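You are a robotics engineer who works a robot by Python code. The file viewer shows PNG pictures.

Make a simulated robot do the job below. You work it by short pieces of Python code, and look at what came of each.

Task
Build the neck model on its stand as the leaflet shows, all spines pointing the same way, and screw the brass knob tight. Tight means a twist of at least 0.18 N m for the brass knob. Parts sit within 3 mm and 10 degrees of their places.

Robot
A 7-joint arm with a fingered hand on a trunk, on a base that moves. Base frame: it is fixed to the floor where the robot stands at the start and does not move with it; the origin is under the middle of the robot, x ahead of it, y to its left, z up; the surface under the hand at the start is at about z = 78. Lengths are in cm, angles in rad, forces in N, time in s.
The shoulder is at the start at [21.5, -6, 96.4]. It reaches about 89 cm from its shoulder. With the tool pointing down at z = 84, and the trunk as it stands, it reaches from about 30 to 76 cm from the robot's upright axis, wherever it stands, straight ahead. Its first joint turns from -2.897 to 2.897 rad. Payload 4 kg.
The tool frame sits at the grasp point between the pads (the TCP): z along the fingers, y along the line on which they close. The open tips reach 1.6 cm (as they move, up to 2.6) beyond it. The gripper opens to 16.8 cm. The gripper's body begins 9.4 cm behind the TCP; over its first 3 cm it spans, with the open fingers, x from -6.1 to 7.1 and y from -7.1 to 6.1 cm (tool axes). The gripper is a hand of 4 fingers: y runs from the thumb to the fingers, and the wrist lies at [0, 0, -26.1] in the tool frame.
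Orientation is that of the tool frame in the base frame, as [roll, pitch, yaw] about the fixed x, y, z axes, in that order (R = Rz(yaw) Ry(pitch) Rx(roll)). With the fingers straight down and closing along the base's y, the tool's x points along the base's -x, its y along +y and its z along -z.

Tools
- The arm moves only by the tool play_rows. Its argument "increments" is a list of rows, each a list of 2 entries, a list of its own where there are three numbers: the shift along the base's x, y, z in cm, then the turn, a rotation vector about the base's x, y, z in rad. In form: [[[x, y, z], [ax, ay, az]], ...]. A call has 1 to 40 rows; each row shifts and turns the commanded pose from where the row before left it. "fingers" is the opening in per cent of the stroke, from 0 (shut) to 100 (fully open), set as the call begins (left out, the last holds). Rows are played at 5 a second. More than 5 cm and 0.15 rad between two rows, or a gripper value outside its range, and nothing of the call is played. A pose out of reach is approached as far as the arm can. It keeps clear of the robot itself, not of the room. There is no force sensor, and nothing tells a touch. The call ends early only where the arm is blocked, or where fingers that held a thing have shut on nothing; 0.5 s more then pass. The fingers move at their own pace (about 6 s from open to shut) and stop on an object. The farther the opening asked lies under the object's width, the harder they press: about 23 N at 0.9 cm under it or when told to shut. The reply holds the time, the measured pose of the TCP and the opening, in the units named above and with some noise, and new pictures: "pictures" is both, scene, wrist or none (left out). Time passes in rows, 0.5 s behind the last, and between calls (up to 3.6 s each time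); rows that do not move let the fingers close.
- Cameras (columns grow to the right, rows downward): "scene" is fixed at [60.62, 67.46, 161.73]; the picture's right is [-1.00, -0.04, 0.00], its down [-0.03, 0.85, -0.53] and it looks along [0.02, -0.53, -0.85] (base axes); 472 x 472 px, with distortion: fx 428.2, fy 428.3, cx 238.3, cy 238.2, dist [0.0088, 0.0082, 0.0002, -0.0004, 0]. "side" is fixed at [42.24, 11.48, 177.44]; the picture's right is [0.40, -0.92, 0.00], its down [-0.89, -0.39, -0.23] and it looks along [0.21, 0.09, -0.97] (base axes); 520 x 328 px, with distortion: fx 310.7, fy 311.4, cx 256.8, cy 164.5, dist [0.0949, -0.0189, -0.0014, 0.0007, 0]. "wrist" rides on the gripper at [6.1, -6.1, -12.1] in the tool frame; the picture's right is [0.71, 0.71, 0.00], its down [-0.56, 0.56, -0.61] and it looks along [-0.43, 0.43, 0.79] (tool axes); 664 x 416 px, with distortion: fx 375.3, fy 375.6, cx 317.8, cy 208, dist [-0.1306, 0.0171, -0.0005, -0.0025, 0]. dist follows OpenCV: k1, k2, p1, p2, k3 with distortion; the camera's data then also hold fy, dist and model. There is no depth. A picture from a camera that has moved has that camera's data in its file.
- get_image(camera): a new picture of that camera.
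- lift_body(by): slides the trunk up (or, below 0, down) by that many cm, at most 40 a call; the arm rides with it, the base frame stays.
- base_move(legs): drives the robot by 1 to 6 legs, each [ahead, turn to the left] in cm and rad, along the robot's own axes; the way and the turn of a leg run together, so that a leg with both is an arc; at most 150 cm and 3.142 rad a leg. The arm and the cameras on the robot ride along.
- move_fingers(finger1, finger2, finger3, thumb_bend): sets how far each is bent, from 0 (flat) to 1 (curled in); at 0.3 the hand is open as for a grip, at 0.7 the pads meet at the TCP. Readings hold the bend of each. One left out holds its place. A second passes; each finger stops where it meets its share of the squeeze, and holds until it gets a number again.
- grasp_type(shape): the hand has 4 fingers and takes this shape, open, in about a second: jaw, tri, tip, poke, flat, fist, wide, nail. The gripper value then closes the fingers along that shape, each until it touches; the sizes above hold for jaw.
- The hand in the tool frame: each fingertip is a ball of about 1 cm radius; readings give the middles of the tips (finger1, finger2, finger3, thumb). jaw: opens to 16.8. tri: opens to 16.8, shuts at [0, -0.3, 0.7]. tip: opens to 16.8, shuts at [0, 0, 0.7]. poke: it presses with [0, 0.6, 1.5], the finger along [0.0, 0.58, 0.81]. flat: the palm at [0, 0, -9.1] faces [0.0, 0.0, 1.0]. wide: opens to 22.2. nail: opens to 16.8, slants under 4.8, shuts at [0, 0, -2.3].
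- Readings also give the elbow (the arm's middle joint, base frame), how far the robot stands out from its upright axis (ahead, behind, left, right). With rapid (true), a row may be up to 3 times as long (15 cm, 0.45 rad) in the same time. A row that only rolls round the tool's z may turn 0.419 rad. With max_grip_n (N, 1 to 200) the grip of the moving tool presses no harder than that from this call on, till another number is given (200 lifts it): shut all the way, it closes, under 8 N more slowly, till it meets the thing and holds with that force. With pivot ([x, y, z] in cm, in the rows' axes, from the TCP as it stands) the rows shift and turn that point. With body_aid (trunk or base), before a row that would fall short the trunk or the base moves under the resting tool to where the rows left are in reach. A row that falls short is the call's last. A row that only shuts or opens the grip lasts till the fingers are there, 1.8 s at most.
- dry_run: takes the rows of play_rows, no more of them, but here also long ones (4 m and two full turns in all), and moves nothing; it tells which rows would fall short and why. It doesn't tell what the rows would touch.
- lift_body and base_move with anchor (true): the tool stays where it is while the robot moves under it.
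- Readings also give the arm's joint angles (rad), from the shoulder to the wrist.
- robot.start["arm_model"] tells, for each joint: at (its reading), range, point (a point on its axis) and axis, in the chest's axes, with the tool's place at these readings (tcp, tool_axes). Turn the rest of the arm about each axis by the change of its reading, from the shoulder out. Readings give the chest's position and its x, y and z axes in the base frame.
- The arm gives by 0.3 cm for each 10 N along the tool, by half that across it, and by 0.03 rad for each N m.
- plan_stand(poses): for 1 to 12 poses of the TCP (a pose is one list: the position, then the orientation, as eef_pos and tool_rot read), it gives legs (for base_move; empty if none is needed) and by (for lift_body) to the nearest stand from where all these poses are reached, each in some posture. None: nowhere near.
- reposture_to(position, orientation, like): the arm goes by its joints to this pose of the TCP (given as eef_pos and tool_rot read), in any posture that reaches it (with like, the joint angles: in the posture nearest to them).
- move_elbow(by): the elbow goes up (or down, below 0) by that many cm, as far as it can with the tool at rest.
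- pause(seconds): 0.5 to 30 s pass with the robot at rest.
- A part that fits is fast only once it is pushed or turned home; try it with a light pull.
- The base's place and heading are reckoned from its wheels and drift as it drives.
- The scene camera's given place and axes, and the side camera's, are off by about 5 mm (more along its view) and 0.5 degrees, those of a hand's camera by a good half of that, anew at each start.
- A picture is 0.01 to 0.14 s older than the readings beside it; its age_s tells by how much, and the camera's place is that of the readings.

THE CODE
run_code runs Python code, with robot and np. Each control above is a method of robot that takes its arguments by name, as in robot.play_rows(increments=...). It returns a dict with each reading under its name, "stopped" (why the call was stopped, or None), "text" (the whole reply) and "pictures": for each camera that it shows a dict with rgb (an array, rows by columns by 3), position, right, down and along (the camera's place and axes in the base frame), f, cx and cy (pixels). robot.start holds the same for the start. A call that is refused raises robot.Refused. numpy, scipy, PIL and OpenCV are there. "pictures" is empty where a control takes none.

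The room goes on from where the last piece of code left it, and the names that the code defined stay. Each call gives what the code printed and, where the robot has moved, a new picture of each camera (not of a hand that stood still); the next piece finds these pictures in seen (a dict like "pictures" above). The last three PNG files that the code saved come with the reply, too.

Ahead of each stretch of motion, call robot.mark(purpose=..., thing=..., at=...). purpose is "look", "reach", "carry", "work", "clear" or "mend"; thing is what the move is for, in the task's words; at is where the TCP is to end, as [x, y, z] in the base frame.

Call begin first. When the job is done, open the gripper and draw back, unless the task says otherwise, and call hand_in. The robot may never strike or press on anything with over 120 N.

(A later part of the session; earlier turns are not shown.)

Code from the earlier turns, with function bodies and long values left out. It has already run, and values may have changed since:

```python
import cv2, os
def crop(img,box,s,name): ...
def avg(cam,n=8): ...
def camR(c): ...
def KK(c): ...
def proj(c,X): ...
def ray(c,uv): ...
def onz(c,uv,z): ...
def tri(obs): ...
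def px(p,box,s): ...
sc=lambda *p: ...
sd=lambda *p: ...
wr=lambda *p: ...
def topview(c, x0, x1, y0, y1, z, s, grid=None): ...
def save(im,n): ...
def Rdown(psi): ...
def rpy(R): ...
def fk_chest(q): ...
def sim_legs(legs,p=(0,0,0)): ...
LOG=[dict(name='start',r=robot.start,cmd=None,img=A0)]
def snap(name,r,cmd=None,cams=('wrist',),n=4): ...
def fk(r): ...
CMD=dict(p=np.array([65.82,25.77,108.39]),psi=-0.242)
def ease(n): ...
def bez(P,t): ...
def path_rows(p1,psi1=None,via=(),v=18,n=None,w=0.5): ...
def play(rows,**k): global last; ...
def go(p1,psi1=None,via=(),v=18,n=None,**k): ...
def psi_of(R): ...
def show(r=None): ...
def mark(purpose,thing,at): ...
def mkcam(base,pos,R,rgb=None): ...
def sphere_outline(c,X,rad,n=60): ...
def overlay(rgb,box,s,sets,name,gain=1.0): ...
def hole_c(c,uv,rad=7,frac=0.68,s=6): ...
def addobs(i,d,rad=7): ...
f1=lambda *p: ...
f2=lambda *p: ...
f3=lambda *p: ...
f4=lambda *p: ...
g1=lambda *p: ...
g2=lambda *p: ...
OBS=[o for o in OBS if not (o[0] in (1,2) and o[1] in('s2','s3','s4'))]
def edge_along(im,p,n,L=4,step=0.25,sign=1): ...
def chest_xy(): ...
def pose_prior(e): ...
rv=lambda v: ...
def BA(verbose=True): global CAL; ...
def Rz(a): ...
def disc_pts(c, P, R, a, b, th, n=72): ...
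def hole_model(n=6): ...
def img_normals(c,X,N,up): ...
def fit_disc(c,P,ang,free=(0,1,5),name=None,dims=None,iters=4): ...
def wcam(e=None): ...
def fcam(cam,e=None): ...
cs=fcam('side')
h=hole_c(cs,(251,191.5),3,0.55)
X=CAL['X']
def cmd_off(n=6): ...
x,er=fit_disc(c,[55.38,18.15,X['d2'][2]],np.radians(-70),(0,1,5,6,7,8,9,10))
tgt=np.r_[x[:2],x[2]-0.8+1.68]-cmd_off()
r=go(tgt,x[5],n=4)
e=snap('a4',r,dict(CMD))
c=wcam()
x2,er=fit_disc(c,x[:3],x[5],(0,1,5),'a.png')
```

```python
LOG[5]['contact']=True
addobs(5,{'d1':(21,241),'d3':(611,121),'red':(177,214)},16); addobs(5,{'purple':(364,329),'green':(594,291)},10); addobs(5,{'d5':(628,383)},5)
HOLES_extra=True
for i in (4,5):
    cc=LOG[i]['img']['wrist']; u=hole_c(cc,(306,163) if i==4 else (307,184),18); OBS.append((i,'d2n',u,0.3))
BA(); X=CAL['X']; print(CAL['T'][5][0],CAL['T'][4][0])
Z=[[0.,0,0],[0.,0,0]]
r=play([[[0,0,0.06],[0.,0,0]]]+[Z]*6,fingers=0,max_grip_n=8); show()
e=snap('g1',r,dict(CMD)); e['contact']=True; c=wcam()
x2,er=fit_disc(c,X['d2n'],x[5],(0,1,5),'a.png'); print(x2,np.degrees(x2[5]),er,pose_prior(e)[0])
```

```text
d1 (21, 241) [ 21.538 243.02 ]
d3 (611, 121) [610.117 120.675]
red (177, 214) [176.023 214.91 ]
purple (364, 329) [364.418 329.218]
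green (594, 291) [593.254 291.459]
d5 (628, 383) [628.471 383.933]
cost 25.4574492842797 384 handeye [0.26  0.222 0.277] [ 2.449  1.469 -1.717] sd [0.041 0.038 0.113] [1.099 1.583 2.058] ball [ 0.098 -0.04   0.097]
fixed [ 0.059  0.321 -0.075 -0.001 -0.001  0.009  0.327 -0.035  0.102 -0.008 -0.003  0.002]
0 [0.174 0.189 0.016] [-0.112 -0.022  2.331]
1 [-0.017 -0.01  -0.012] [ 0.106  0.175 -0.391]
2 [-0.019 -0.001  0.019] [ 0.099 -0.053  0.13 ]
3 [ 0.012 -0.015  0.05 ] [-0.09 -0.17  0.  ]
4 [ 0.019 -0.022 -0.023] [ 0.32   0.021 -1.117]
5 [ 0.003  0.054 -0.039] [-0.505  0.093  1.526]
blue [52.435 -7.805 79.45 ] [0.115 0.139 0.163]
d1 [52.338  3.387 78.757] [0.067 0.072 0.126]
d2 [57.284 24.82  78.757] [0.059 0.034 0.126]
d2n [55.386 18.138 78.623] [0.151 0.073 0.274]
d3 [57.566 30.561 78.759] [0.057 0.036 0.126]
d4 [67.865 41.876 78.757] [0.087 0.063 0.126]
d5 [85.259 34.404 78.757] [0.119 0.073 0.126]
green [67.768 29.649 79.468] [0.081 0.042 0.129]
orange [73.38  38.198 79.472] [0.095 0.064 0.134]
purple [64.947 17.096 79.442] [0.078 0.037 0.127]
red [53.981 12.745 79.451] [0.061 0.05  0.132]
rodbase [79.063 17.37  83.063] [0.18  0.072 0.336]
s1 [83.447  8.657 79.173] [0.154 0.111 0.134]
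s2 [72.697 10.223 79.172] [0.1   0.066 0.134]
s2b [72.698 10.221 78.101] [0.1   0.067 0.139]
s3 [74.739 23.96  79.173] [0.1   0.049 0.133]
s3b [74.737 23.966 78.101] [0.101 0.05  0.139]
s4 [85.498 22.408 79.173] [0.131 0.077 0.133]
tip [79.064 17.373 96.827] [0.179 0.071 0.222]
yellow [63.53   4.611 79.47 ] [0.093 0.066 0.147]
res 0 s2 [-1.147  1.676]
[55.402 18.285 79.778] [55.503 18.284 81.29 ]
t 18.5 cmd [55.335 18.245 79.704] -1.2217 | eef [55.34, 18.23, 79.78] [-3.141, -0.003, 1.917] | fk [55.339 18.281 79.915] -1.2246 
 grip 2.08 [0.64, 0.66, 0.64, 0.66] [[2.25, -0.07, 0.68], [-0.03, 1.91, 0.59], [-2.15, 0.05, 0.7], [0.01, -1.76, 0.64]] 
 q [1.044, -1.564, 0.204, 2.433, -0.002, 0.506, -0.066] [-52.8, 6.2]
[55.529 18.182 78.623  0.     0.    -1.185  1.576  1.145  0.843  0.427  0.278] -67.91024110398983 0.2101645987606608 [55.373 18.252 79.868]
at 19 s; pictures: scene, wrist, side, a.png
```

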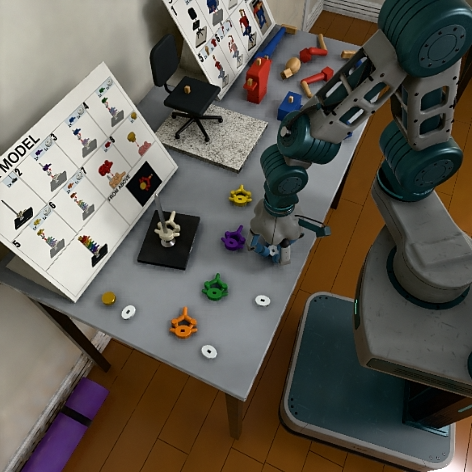

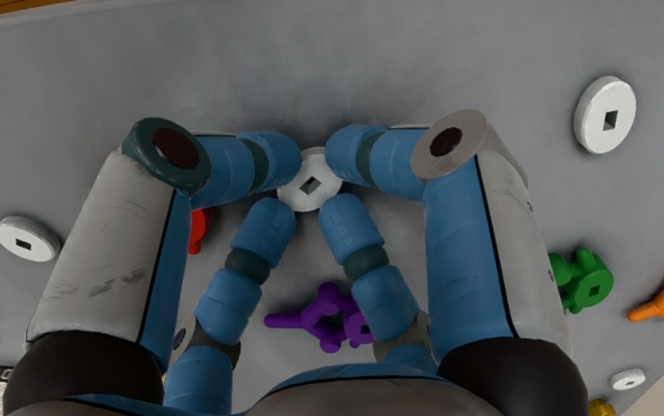

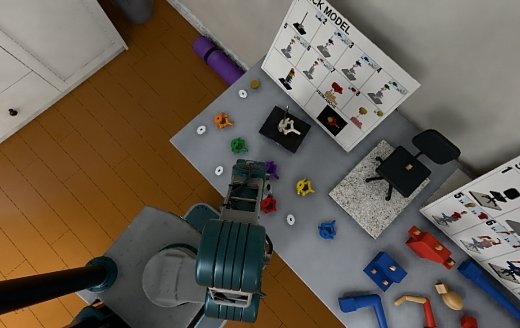

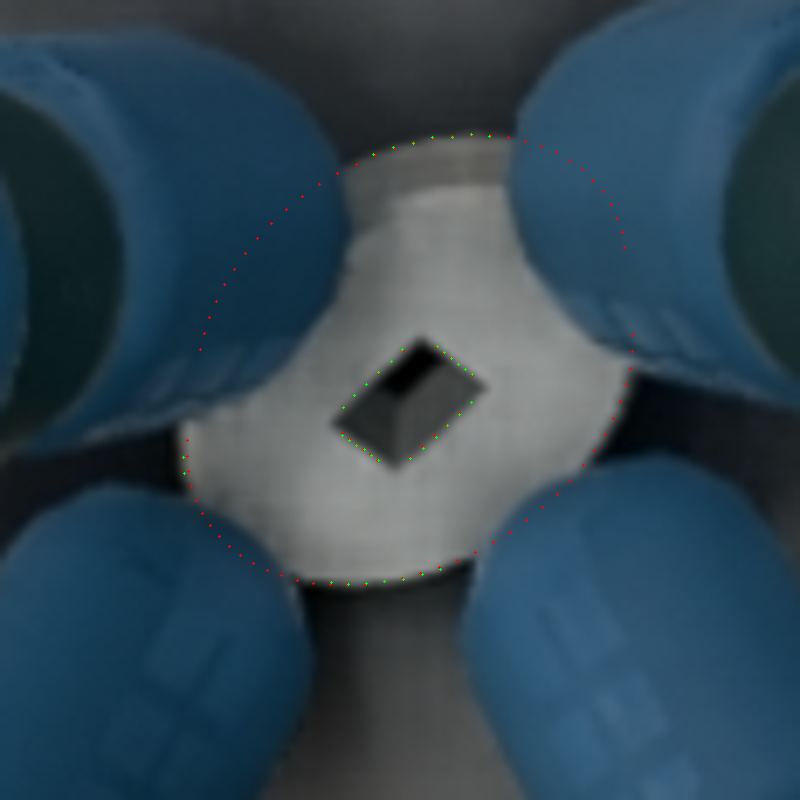

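```python
FL=np.diag([-1.,1,-1])
def hcam(e=None):
    # wrist camera in the hand frame (origin TCP, z up, x along heading psi)
    e=e or LOG[-1]; c=mkcam(e['img']['wrist'],FL@CAL['tc'],FL@CAL['Rc']); c['f32']=e['img']['wrist']['f32']; return c
xh,er=fit_disc(hcam(),[0.1,0.05,-1.1],0.03,(0,1,5)); print(xh,np.degrees(xh[5]),er)
xh2,er=fit_disc(hcam(),xh[:3],xh[5],(0,1,2,5)); print(xh2,er)
mark('carry','first white disc',[79.06,17.37,90])
r=go(CMD['p']+[0,0,3],n=5); show()
e=snap('l1',r,dict(CMD))
xh,er=fit_disc(hcam(),xh[:3],xh[5],(0,1,5),'a.png'); print(xh,np.degrees(xh[5]),er)
```

```text
[ 0.05   0.06  -1.1    0.     0.     0.012  1.576  1.145  0.843  0.427  0.278] 0.6768224225354325 0.19011346308673804
[ 0.073  0.081 -1.147  0.     0.     0.024  1.576  1.145  0.843  0.427  0.278] 0.18216935249035546
STOPPED stopped in row 5: the held thing left the tool; the commanded pose is now the measured one time: 19.8
eef_pos: [55.35, 18.27, 82.68]
tool_rot: [-3.141, -0.003, 1.917]
grip_width: 0.3
shape: jaw
bend: [0.68, 0.69, 0.68, 0.7]
fingertips: [[1.4, 0.01, 0.75], [0.0, 1.21, 0.7], [-1.42, -0.03, 0.65], [-0.01, -1.06, 0.71]]
joint angles: [1.047, -1.562, 0.099, 2.421, -0.003, 0.621, -0.07]
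elbow: [36.46, 12.67, 130.13]
joints allow a turn about the tool's z of: [2.967, -2.793]
trunk travel left (down, up): [-52.7, 6.3]
robot x, y, heading: [19.93, 28.47, -0.24]
stands out: [42.6, 26.2, 26.7, 26.7]
chest position: [20.08, 28.46, 104.34]
chest axes: [[0.9712, -0.2384, 0.0], [0.2384, 0.9712, 0.0], [0.0, 0.0, 1.0]]
stopped in row 5: the held thing left the tool; the commanded pose is now the measured one
t 19.8 cmd [55.335 18.245 82.704] -1.2217 | eef [55.35, 18.27, 82.68] [-3.141, -0.003, 1.917] | fk [55.329 18.161 82.825] -1.2247 
 grip 0.3 [0.68, 0.69, 0.68, 0.7] [[1.4, 0.01, 0.75], [0.0, 1.21, 0.7], [-1.42, -0.03, 0.65], [-0.01, -1.06, 0.71]] 
 q [1.047, -1.562, 0.099, 2.421, -0.003, 0.621, -0.07] [-52.7, 6.3]
[ 0.236 -0.105 -1.1    0.     0.     0.065  1.576  1.145  0.843  0.427  0.278] 3.7114395859140146 0.3975260855232055
at 20 s; pictures: scene, wrist, side, a.png
```

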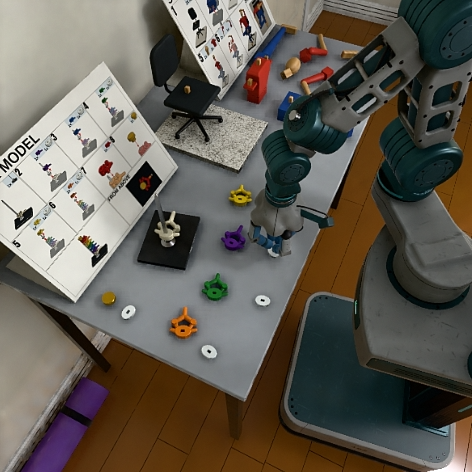

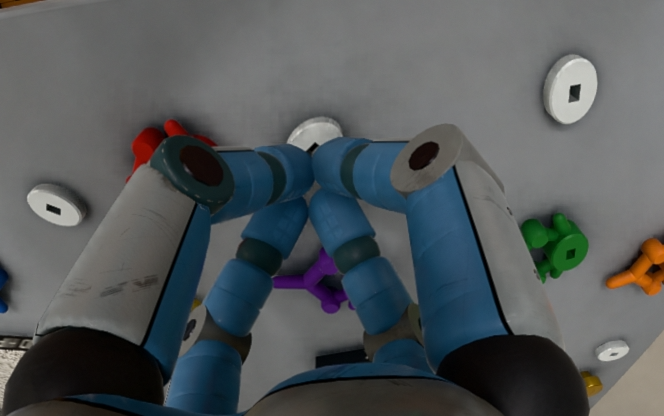

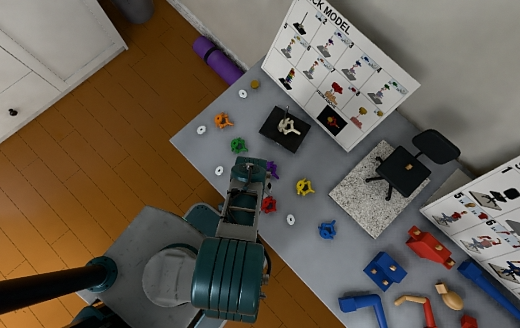

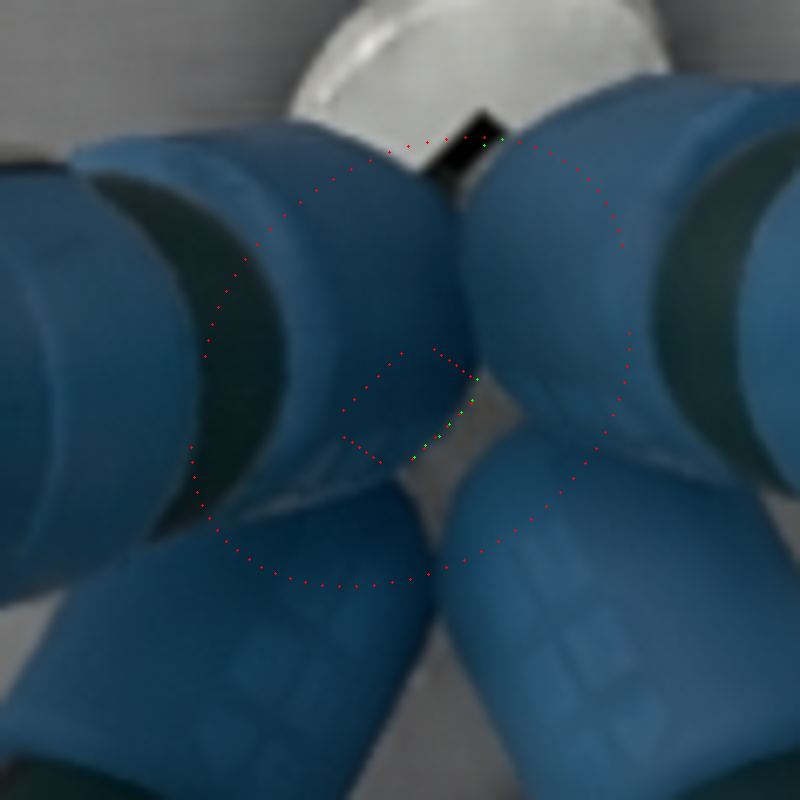

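```python
def auto_obs(i,names,verbose=True):
    e=LOG[i]; c=wcam(e); X=CAL['X']
    for k in names:
        u=proj(c,X[k]); d=np.linalg.norm(X[k]-c['position']); rad=max(4.5,0.8*375/d)
        if not(rad<u[0]<664-rad and rad<u[1]<416-rad): continue
        h=hole_c(c,u,rad)
        if h is not None and np.linalg.norm(h-u)<0.3*375/d+0.5:
            OBS.append((i,k,h,0.3))
            if verbose: print(i,k,h,h-u)
auto_obs(6,['d1','d3','green','d5']); auto_obs(7,['d1','d3','green','d5'])
BA(False); X=CAL['X']
for i in range(2,8): print(i,LOG[i]['name'],CAL['T'][i][0],CAL['T'][i][0]-LOG[i]['cmd']['p'],rpy(CAL['T'][i][1]),fk_chest(LOG[i]['r']['joint angles'])[0][2]+104.38-LOG[i]['cmd']['p'][2],LOG[i]['r']['chest position'],LOG[i]['r']['elbow'])
print(X['d1'],X['d2n'],CAL['tc'])
w=LOG[6]['img']['wrist']; ct=mkcam(w,CAL['tc'],CAL['Rc'])
overlay(w['rgb'],(230,110,390,260),6,[np.vstack([sphere_outline(ct,t,1.0) for t in LOG[6]['r']['fingertips']])],'a.png',1.6)
w=LOG[7]['img']['wrist']
overlay(w['rgb'],(230,110,390,260),6,[np.vstack([sphere_outline(ct,t,1.0) for t in LOG[7]['r']['fingertips']])],'b.png',1.6)
a=LOG[4]['img']['wrist']['f32'];b=LOG[5]['img']['wrist']['f32']
save(cv2.resize(np.clip(np.dstack([a[...,2],b[...,2],b[...,2]])*1.5,0,255).astype(np.uint8)[80:340,140:480],None,fx=4,fy=4,interpolation=cv2.INTER_CUBIC),'c.png')
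print(robot.dry_run(increments=[Z])['text'])
```

```text
6 d1 [ 23.006 243.984] [-0.478  1.001]
6 d3 [609.932 119.887] [0.615 0.836]
6 green [593.812 290.455] [0.645 0.924]
6 d5 [629.567 382.778] [0.885 0.827]
7 d1 [ 53.047 209.065] [0.986 0.343]
7 d3 [574.179  92.724] [1.528 0.847]
7 green [570.349 253.591] [1.207 0.603]
7 d5 [613.458 353.923] [0.634 0.667]
2 a1 [57.036 24.547 90.981] [ 0.036 -0.053 -0.019] [-3.14   0.001  2.444] -0.02295970570091299 [20.12, 28.49, 104.36] [33.01, 14.68, 130.06]
3 a2 [57.259 24.771 81.968] [-0.071 -0.099 -0.032] [ 3.141 -0.002  2.399] -0.07553217159575354 [20.13, 28.47, 104.37] [40.69, 16.48, 130.39]
4 a3 [55.511 18.292 81.305] [-0.019 -0.108  0.005] [-3.14  -0.003  2.042] 0.1007947995139773 [20.06, 28.46, 104.34] [37.88, 13.18, 129.42]
5 a4 [55.41  18.293 79.797] [0.075 0.048 0.153] [-3.139 -0.002  1.919] 0.22086971266301703 [20.05, 28.47, 104.36] [39.31, 13.75, 129.15]
6 g1 [55.371 18.266 79.828] [0.036 0.022 0.124] [-3.14  -0.003  1.917] 0.23020203458436583 [20.06, 28.47, 104.35] [39.26, 13.7, 129.04]
7 l1 [55.344 18.187 82.721] [ 0.01  -0.058  0.017] [-3.141 -0.002  1.917] 0.16170699431842195 [20.08, 28.46, 104.34] [36.46, 12.67, 130.13]
[52.354  3.405 78.777] [55.397 18.144 78.645] [  6.394  -5.903 -11.78 ]
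every row is in reach
fingertips at the last pose, as now bent (base frame): [[54.9, 19.5, 82.0], [56.5, 18.6, 82.0], [55.8, 16.9, 82.0], [54.4, 17.9, 82.0]]
at 20 s; pictures: scene, wrist, side, a.png, b.png, c.png
```

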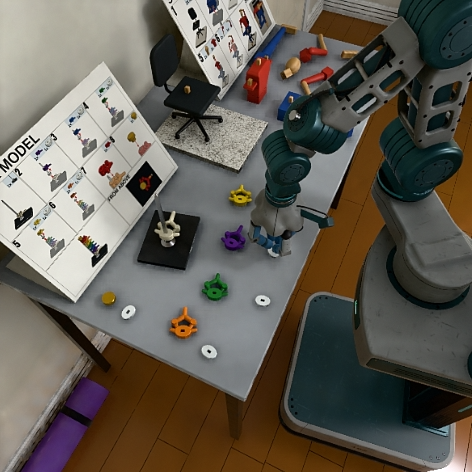

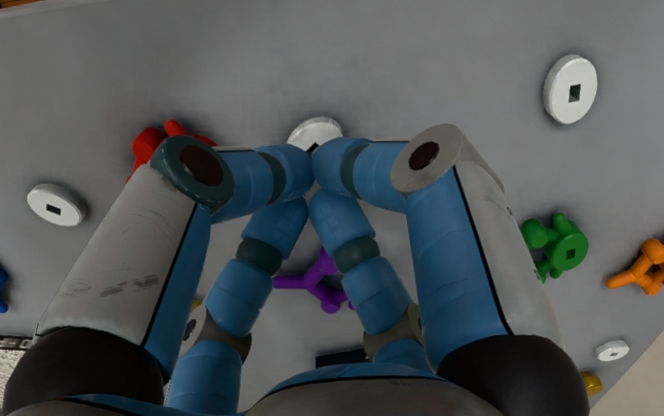

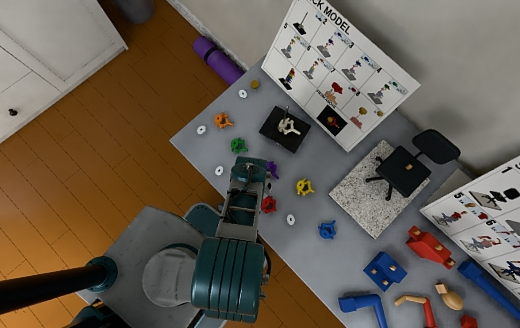

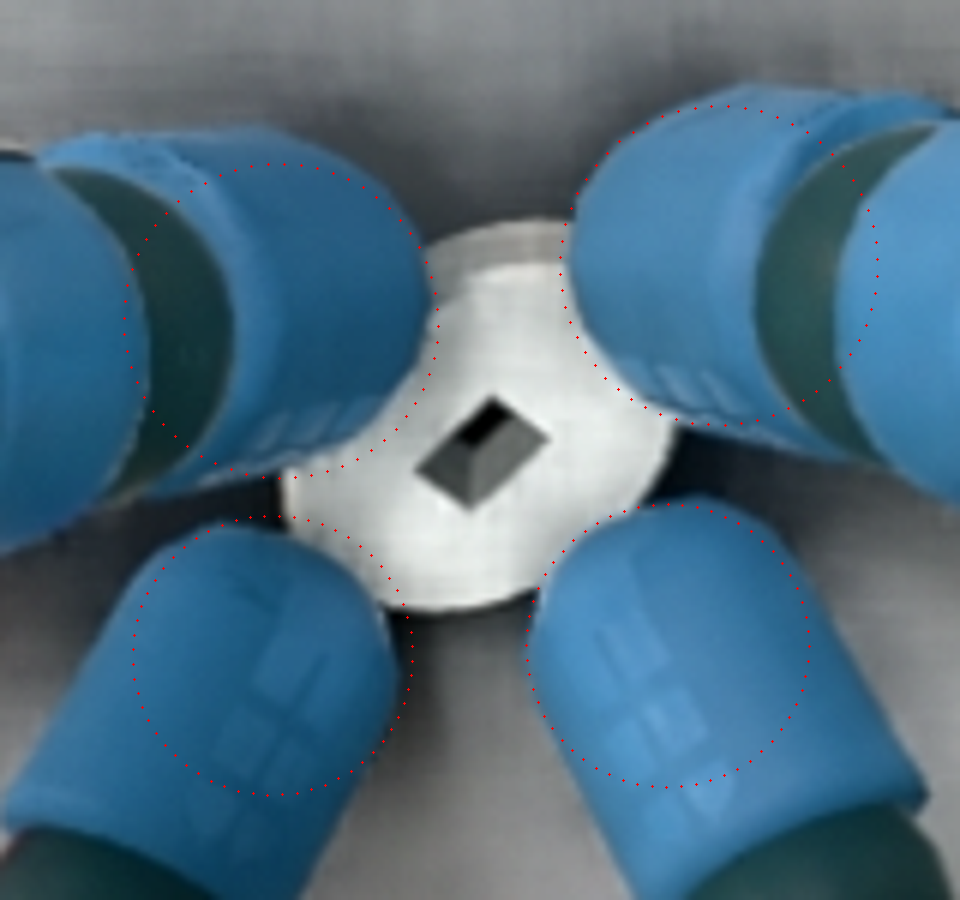

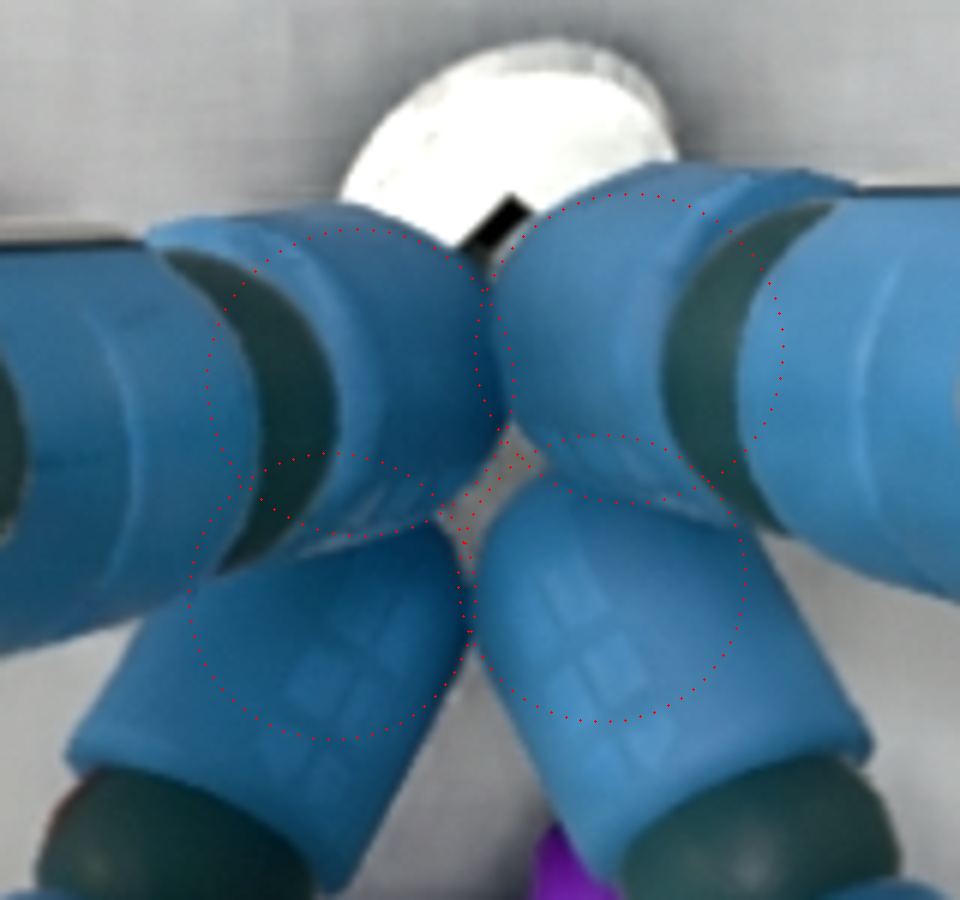

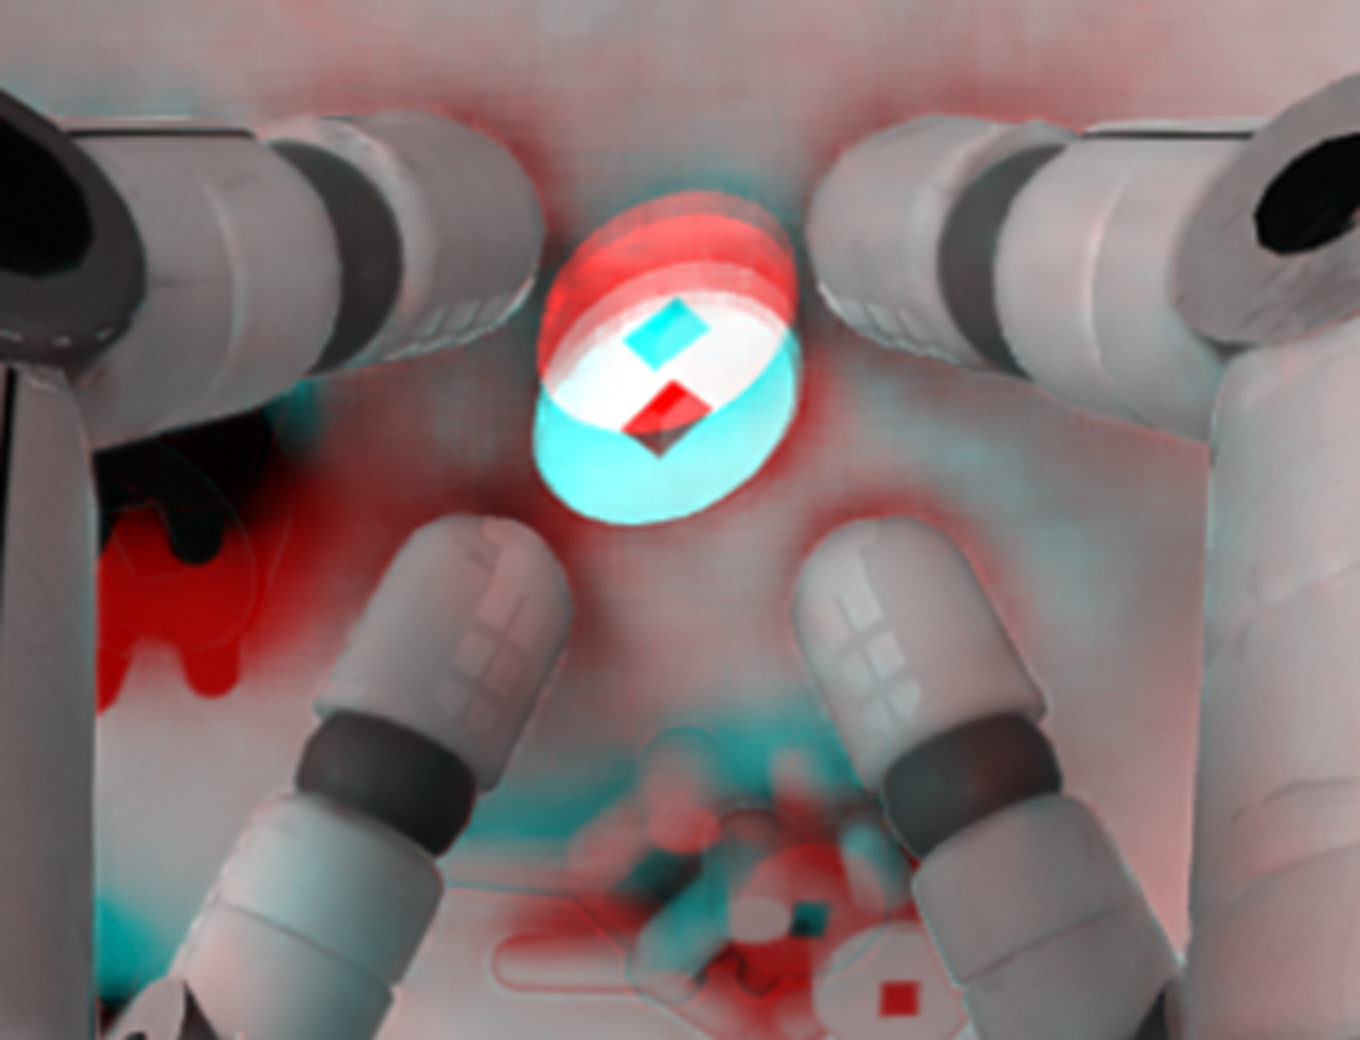

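```python
CMD['p']=np.array([55.37,18.21,82.70]); CMD['psi']=-1.2246
c=CAL['C'][7]; c['f32']=LOG[7]['img']['wrist']['f32']
x,er=fit_disc(c,[55.45,18.3,78.7],np.radians(-68),(0,1,5),'a.png'); print(x,np.degrees(x[5]),er)
mark('mend','first white disc',[55.4,18.3,79.5])
tgt=np.array([x[0],x[1],79.15]); assert np.linalg.norm(tgt[:2]-CMD['p'][:2])<0.4
rows,_=path_rows(tgt,None,n=10)
r=play([Z]*2+rows,fingers=25); show()
e=snap('a5',r,dict(CMD)); e['contact']=True
auto_obs(8,['d1','d3','green','d5','red','purple']); BA(False); print(CAL['T'][8][0])
c=CAL['C'][8]; x,er=fit_disc(c,x[:3],x[5],(0,1,5),'b.png'); print(x,np.degrees(x[5]),er)
```

```text
[55.444 18.261 78.7    0.     0.    -1.224  1.576  1.145  0.843  0.427  0.278] -70.12023715120759 0.2464218559396967
t 23.1 cmd [55.444 18.261 79.15 ] -1.2246 | eef [55.41, 18.18, 79.65] [-3.134, -0.001, 1.918] | fk [55.213 18.181 79.562] -1.2237 
 grip 4.3 [0.63, 0.63, 0.63, 0.6] [[2.57, 0.0, 0.4], [-0.01, 2.49, 0.4], [-2.49, 0.03, 0.44], [-0.01, -2.73, 0.51]] 
 q [1.035, -1.553, 0.199, 2.435, 0.0, 0.517, -0.07] [-52.7, 6.3]
8 d1 [ 22.343 246.981] [0.097 0.451]
8 d3 [617.341 123.98 ] [ 0.382 -0.052]
8 green [598.967 295.795] [ 0.343 -0.275]
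8 d5 [633.26  387.757] [ 0.453 -0.438]
8 red [177.81  219.266] [0.025 0.295]
8 purple [367.89  333.919] [0.349 0.099]
[55.327 18.178 79.521]
[55.461 18.205 78.7    0.     0.    -1.231  1.576  1.145  0.843  0.427  0.278] -70.55495866049232 0.2448825302137387
at 23 s; pictures: scene, wrist, side, a.png, b.png
```

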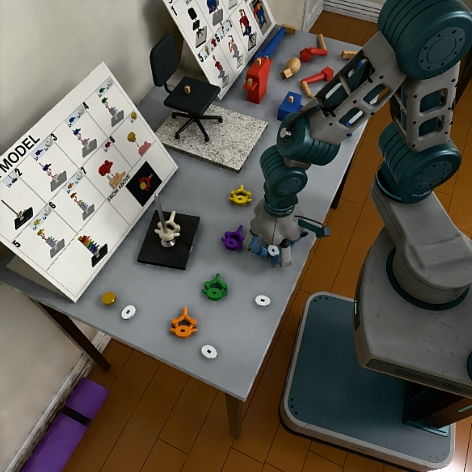

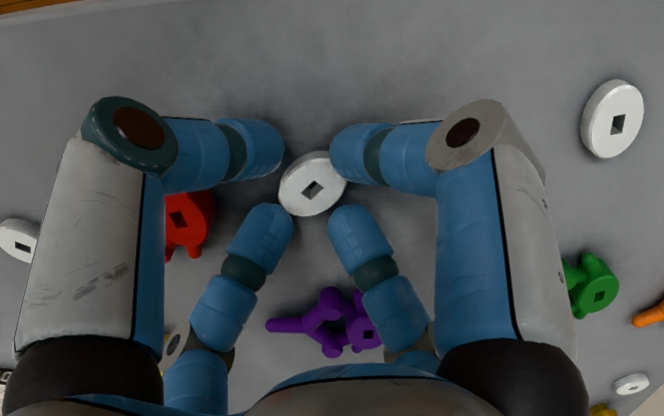

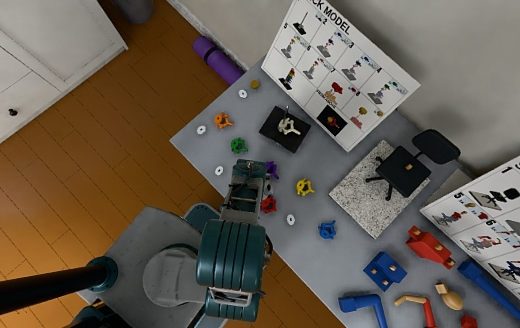

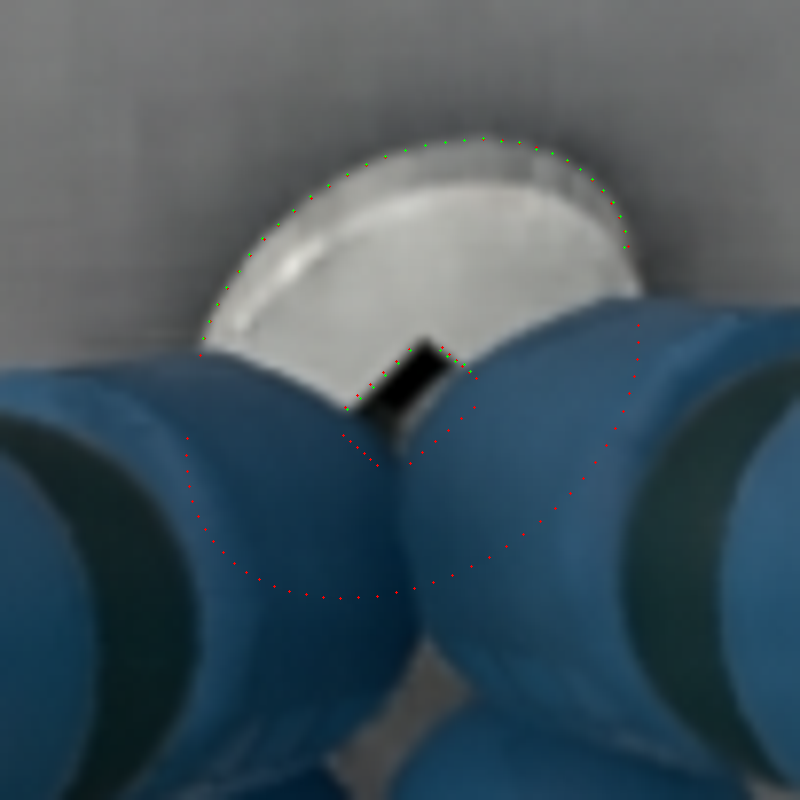

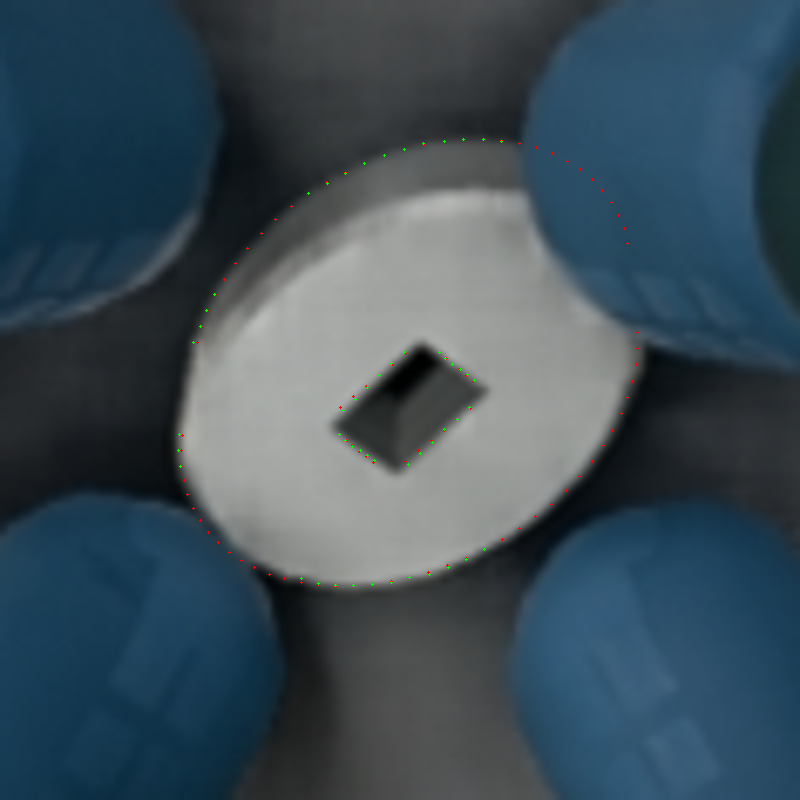

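```python
mark('mend','first white disc',[55.45,18.25,83])
r=go([55.45,18.26,82.6],n=4); 
r=robot.grasp_type(shape='nail'); last=r; print(r['text'])
rows,_=path_rows(np.array([55.45,18.26,81.6]),None,n=6)
r=play([Z]*4+rows,fingers=21); show()
e=snap('n1',r,dict(CMD),('wrist','scene'))
crop(e['img']['scene']['rgb'],(215,180,335,300),8,'a.png')
crop(e['img']['wrist']['rgb'],(150,50,480,350),4,'b.png')
```

```text
time: 25.3
eef_pos: [55.32, 18.4, 82.52]
tool_rot: [-3.138, -0.001, 1.917]
grip_width: 16.72
shape: nail
bend: [0.11, 0.32, 0.12, 0.3]
fingertips: [[11.53, -0.06, -0.61], [0.02, 8.9, 0.89], [-11.57, 0.04, -0.57], [-0.05, -8.97, 0.82]]
joint angles: [1.038, -1.557, 0.087, 2.426, -0.003, 0.63, -0.066]
elbow: [36.33, 13.09, 129.63]
trunk travel left (down, up): [-52.3, 6.7]
robot x, y, heading: [19.93, 28.47, -0.24]
stands out: [45.4, 26.2, 26.7, 26.7]
chest position: [20.19, 28.49, 103.97]
chest axes: [[0.9711, -0.2385, 0.0], [0.2385, 0.9711, 0.0], [0.0, 0.0, 1.0]]
t 29.8 cmd [55.45 18.26 81.6 ] -1.2246 | eef [55.38, 18.31, 81.68] [-3.138, -0.001, 1.917] | fk [55.424 18.348 81.749] -1.2209 
 grip 3.44 [0.05, 0.69, 0.05, 0.45] [[12.43, -0.06, -1.19], [-0.06, 2.66, -2.26], [-12.39, 0.03, -1.3], [0.01, -2.7, -2.25]] 
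 q [1.031, -1.552, 0.119, 2.431, -0.003, 0.595, -0.068] [-52.3, 6.7]
at 30 s; pictures: scene, wrist, side, a.png, b.png
```

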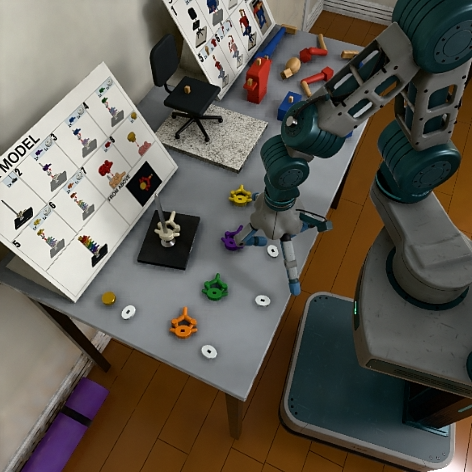

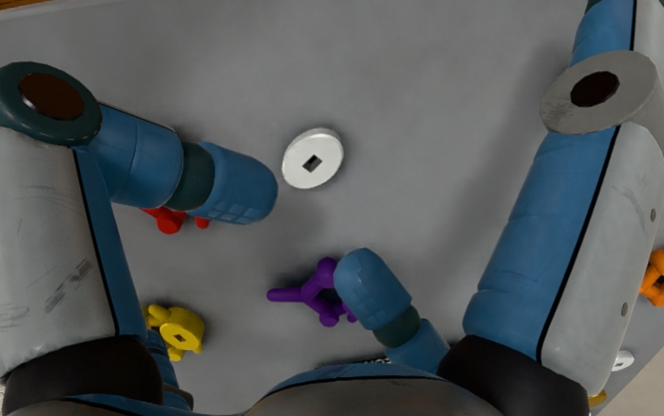

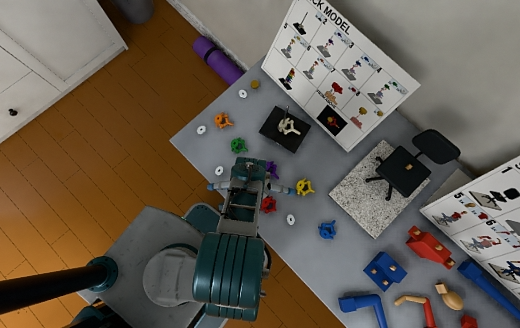

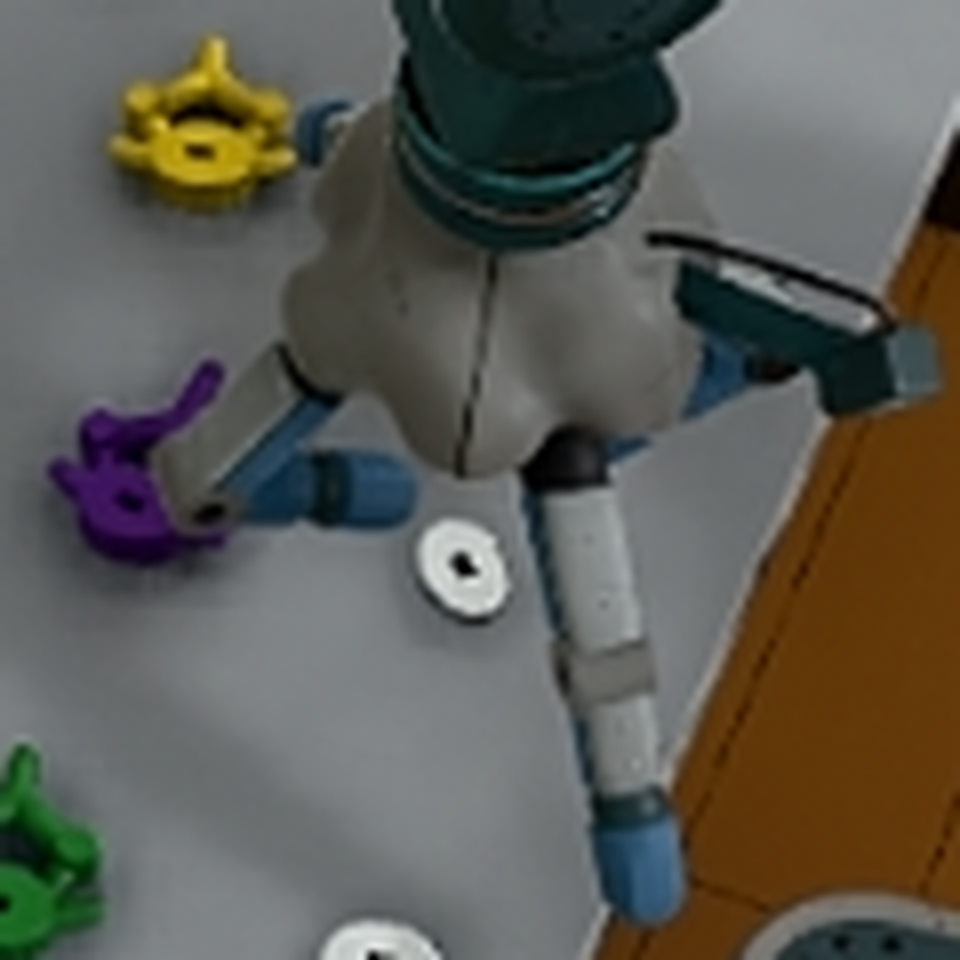

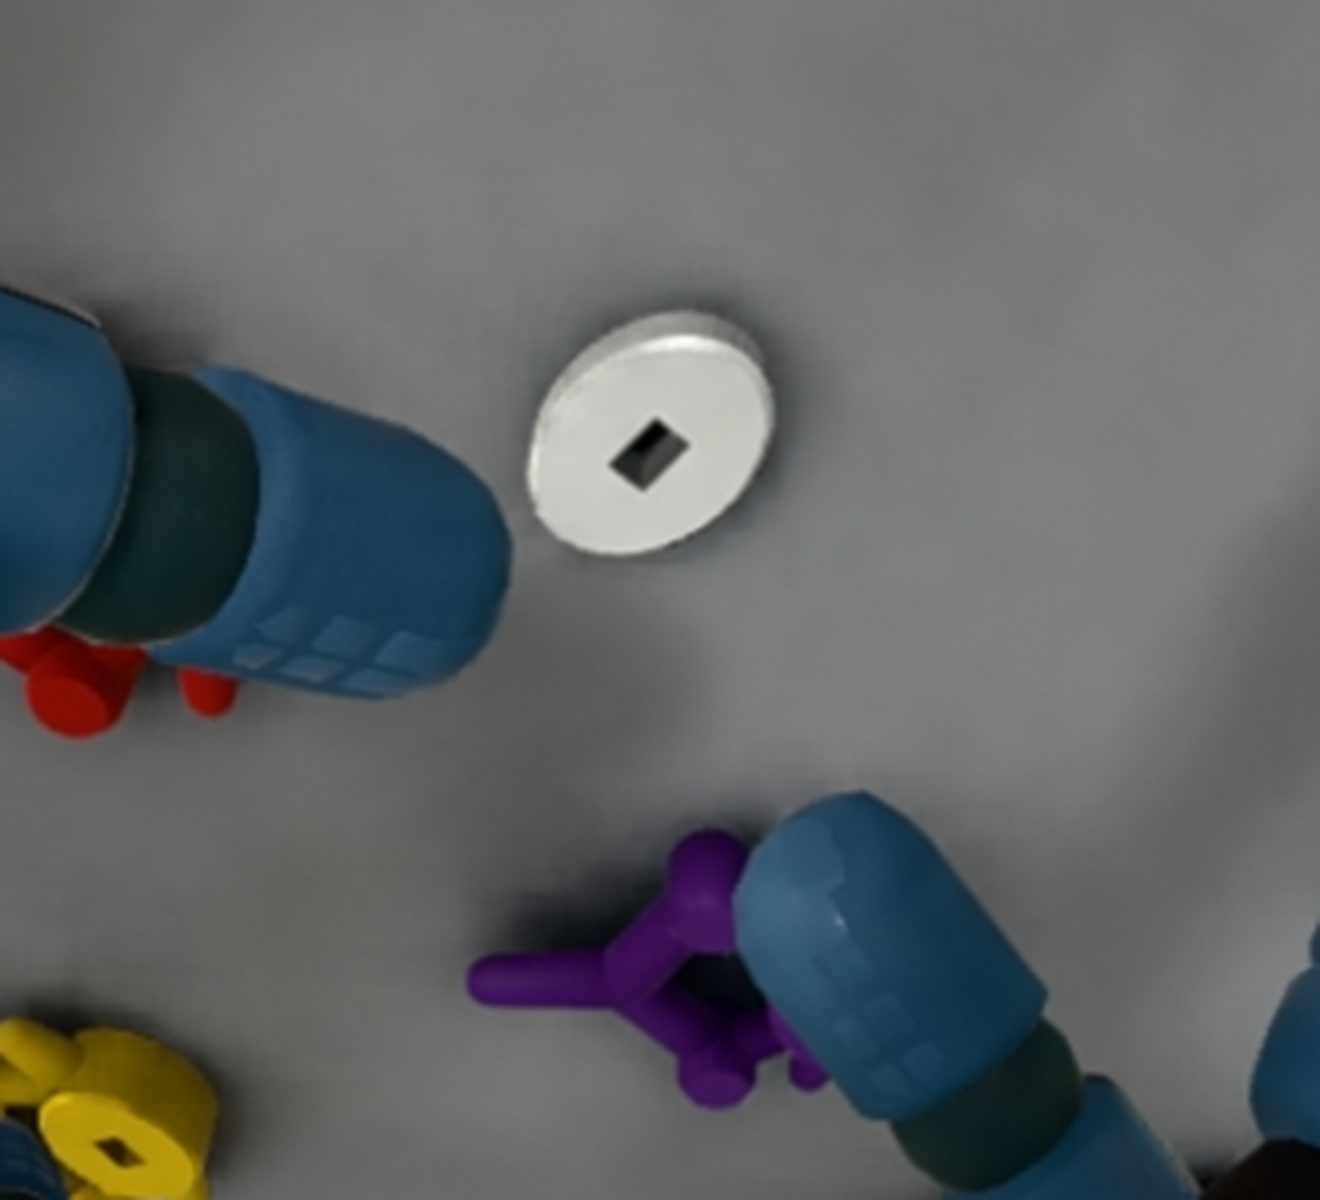

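```python
auto_obs(9,['yellow','d5']); OBS.append((9,'d2m',hole_c(LOG[9]['img']['wrist'],(312,163),18),0.3)); OBS.append((8,'d2m',hole_c(LOG[8]['img']['wrist'],(312,189),18),0.3))
BA(False); X=CAL['X']; print(X['d2m'],CAL['T'][9][0])
E=[]
for i,uv in [(3,f3(800,0)),(3,f3(1400,365)),(2,(386,2)),(2,(612,160))]:
    E.append(onz(CAL['C'][i],uv,78.0))
print(np.array(E))
cs=dict(CAL['C']['scene'])
im=topview(cs,38,102,-16,58,79,16,10)
def tv(p): return (int((58-p[1])*16),int((102-p[0])*16))
for k,a in [('d2m',-70),('d1',37),('d3',-12),('d4',-30),('d5',62)]:
    u=np.array([np.cos(np.radians(a)),np.sin(np.radians(a)),0])
    for s in(1,-1):
        cv2.line(im,tv(X[k]),tv(X[k]+s*12.4*u),(255,0,0),1); cv2.circle(im,tv(X[k]+s*12.4*u),15,(255,0,0),1); cv2.circle(im,tv(X[k]+s*13.3*u),15,(255,255,0),1)
cv2.line(im,tv(E[2]),tv(E[3]),(0,255,0),1)
save(im,'a.png')
```

```text
9 yellow [179.137 337.609] [-0.09   0.055]
9 d5 [618.698 364.209] [ 1.039 -0.253]
[55.967 18.002 77.898] [55.375 18.241 81.708]
[[50.598 26.584 78.   ]
 [57.049 42.446 78.   ]
 [51.387 28.512 78.   ]
 [60.192 49.629 78.   ]]
at 30 s; pictures: a.png
```

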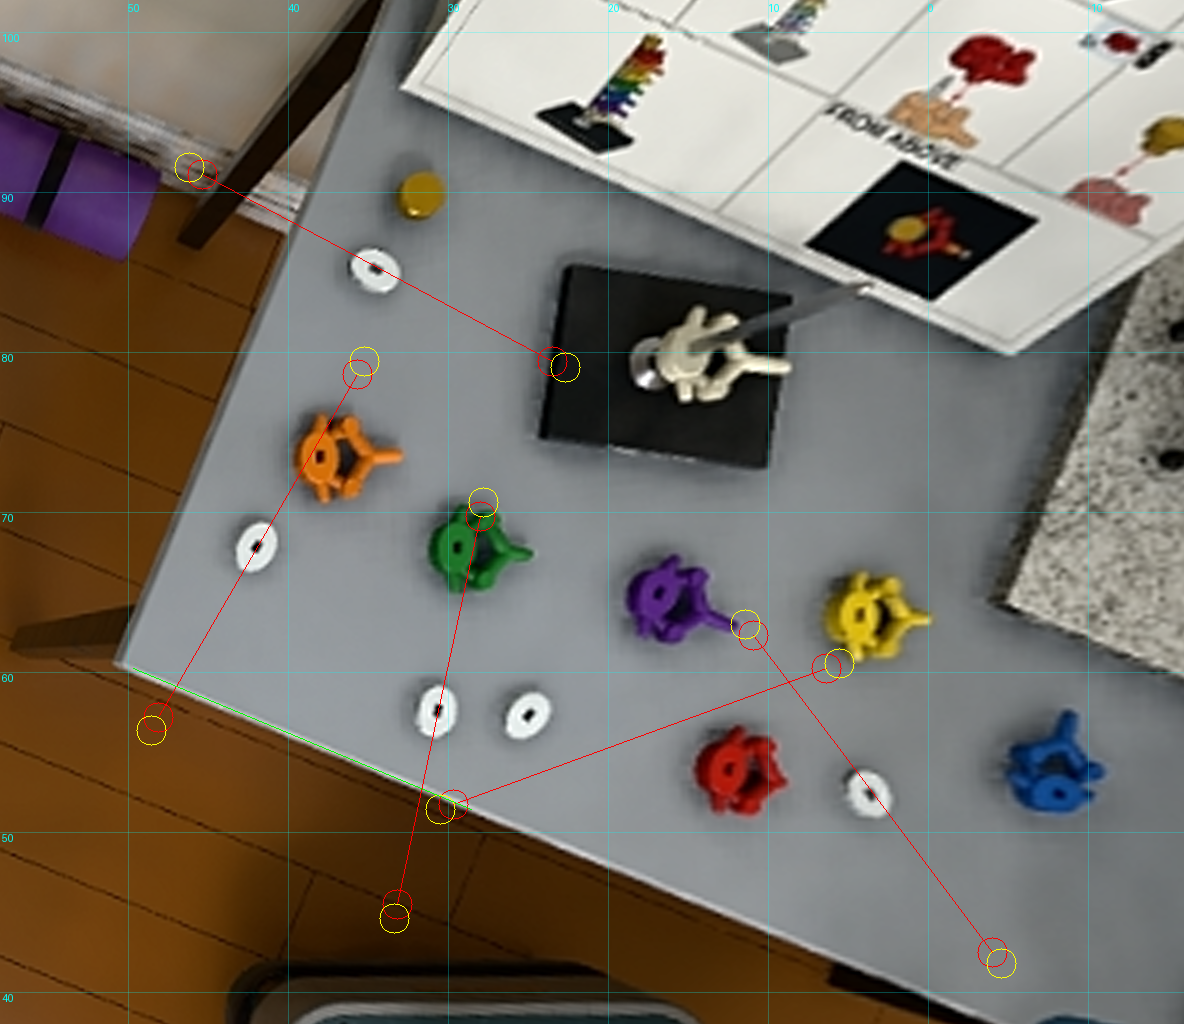

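```python
OBS=[o for o in OBS if o[1]!='d2m']; BA(False); X=CAL['X']
c=CAL['C'][9]; x,er=fit_disc(c,[55.4,18.2,78.76],np.radians(-70),(0,1,5)); print(x,np.degrees(x[5]),er)
mark('reach','first white disc',[x[0],x[1],76.8])
off=CAL['T'][9][0]-CMD['p']
r=go([x[0]-off[0],x[1]-off[1],77.2],np.radians(-71),n=7); show()
e=snap('n2',r,dict(CMD),('wrist','scene')); e['contact']=True
crop(e['img']['scene']['rgb'],(215,180,335,320),8,'a.png')
```

```text
[55.537 18.308 78.76   0.     0.    -1.225  1.576  1.145  0.843  0.427  0.278] -70.19593755917555 0.2593371744727604
t 31.7 cmd [55.576 18.264 77.2  ] -1.2392 | eef [55.58, 18.29, 77.28] [3.141, 0.003, 1.905] | fk [55.555 18.202 77.359] -1.2366 
 grip 3.44 [0.03, 0.69, 0.01, 0.45] [[12.48, 0.07, -1.43], [-0.06, 2.66, -2.26], [-12.62, 0.02, -1.4], [0.01, -2.7, -2.25]] 
 q [1.028, -1.548, 0.272, 2.442, 0.003, 0.428, -0.056] [-52.3, 6.7]
at 32 s; pictures: scene, wrist, side, a.png
```

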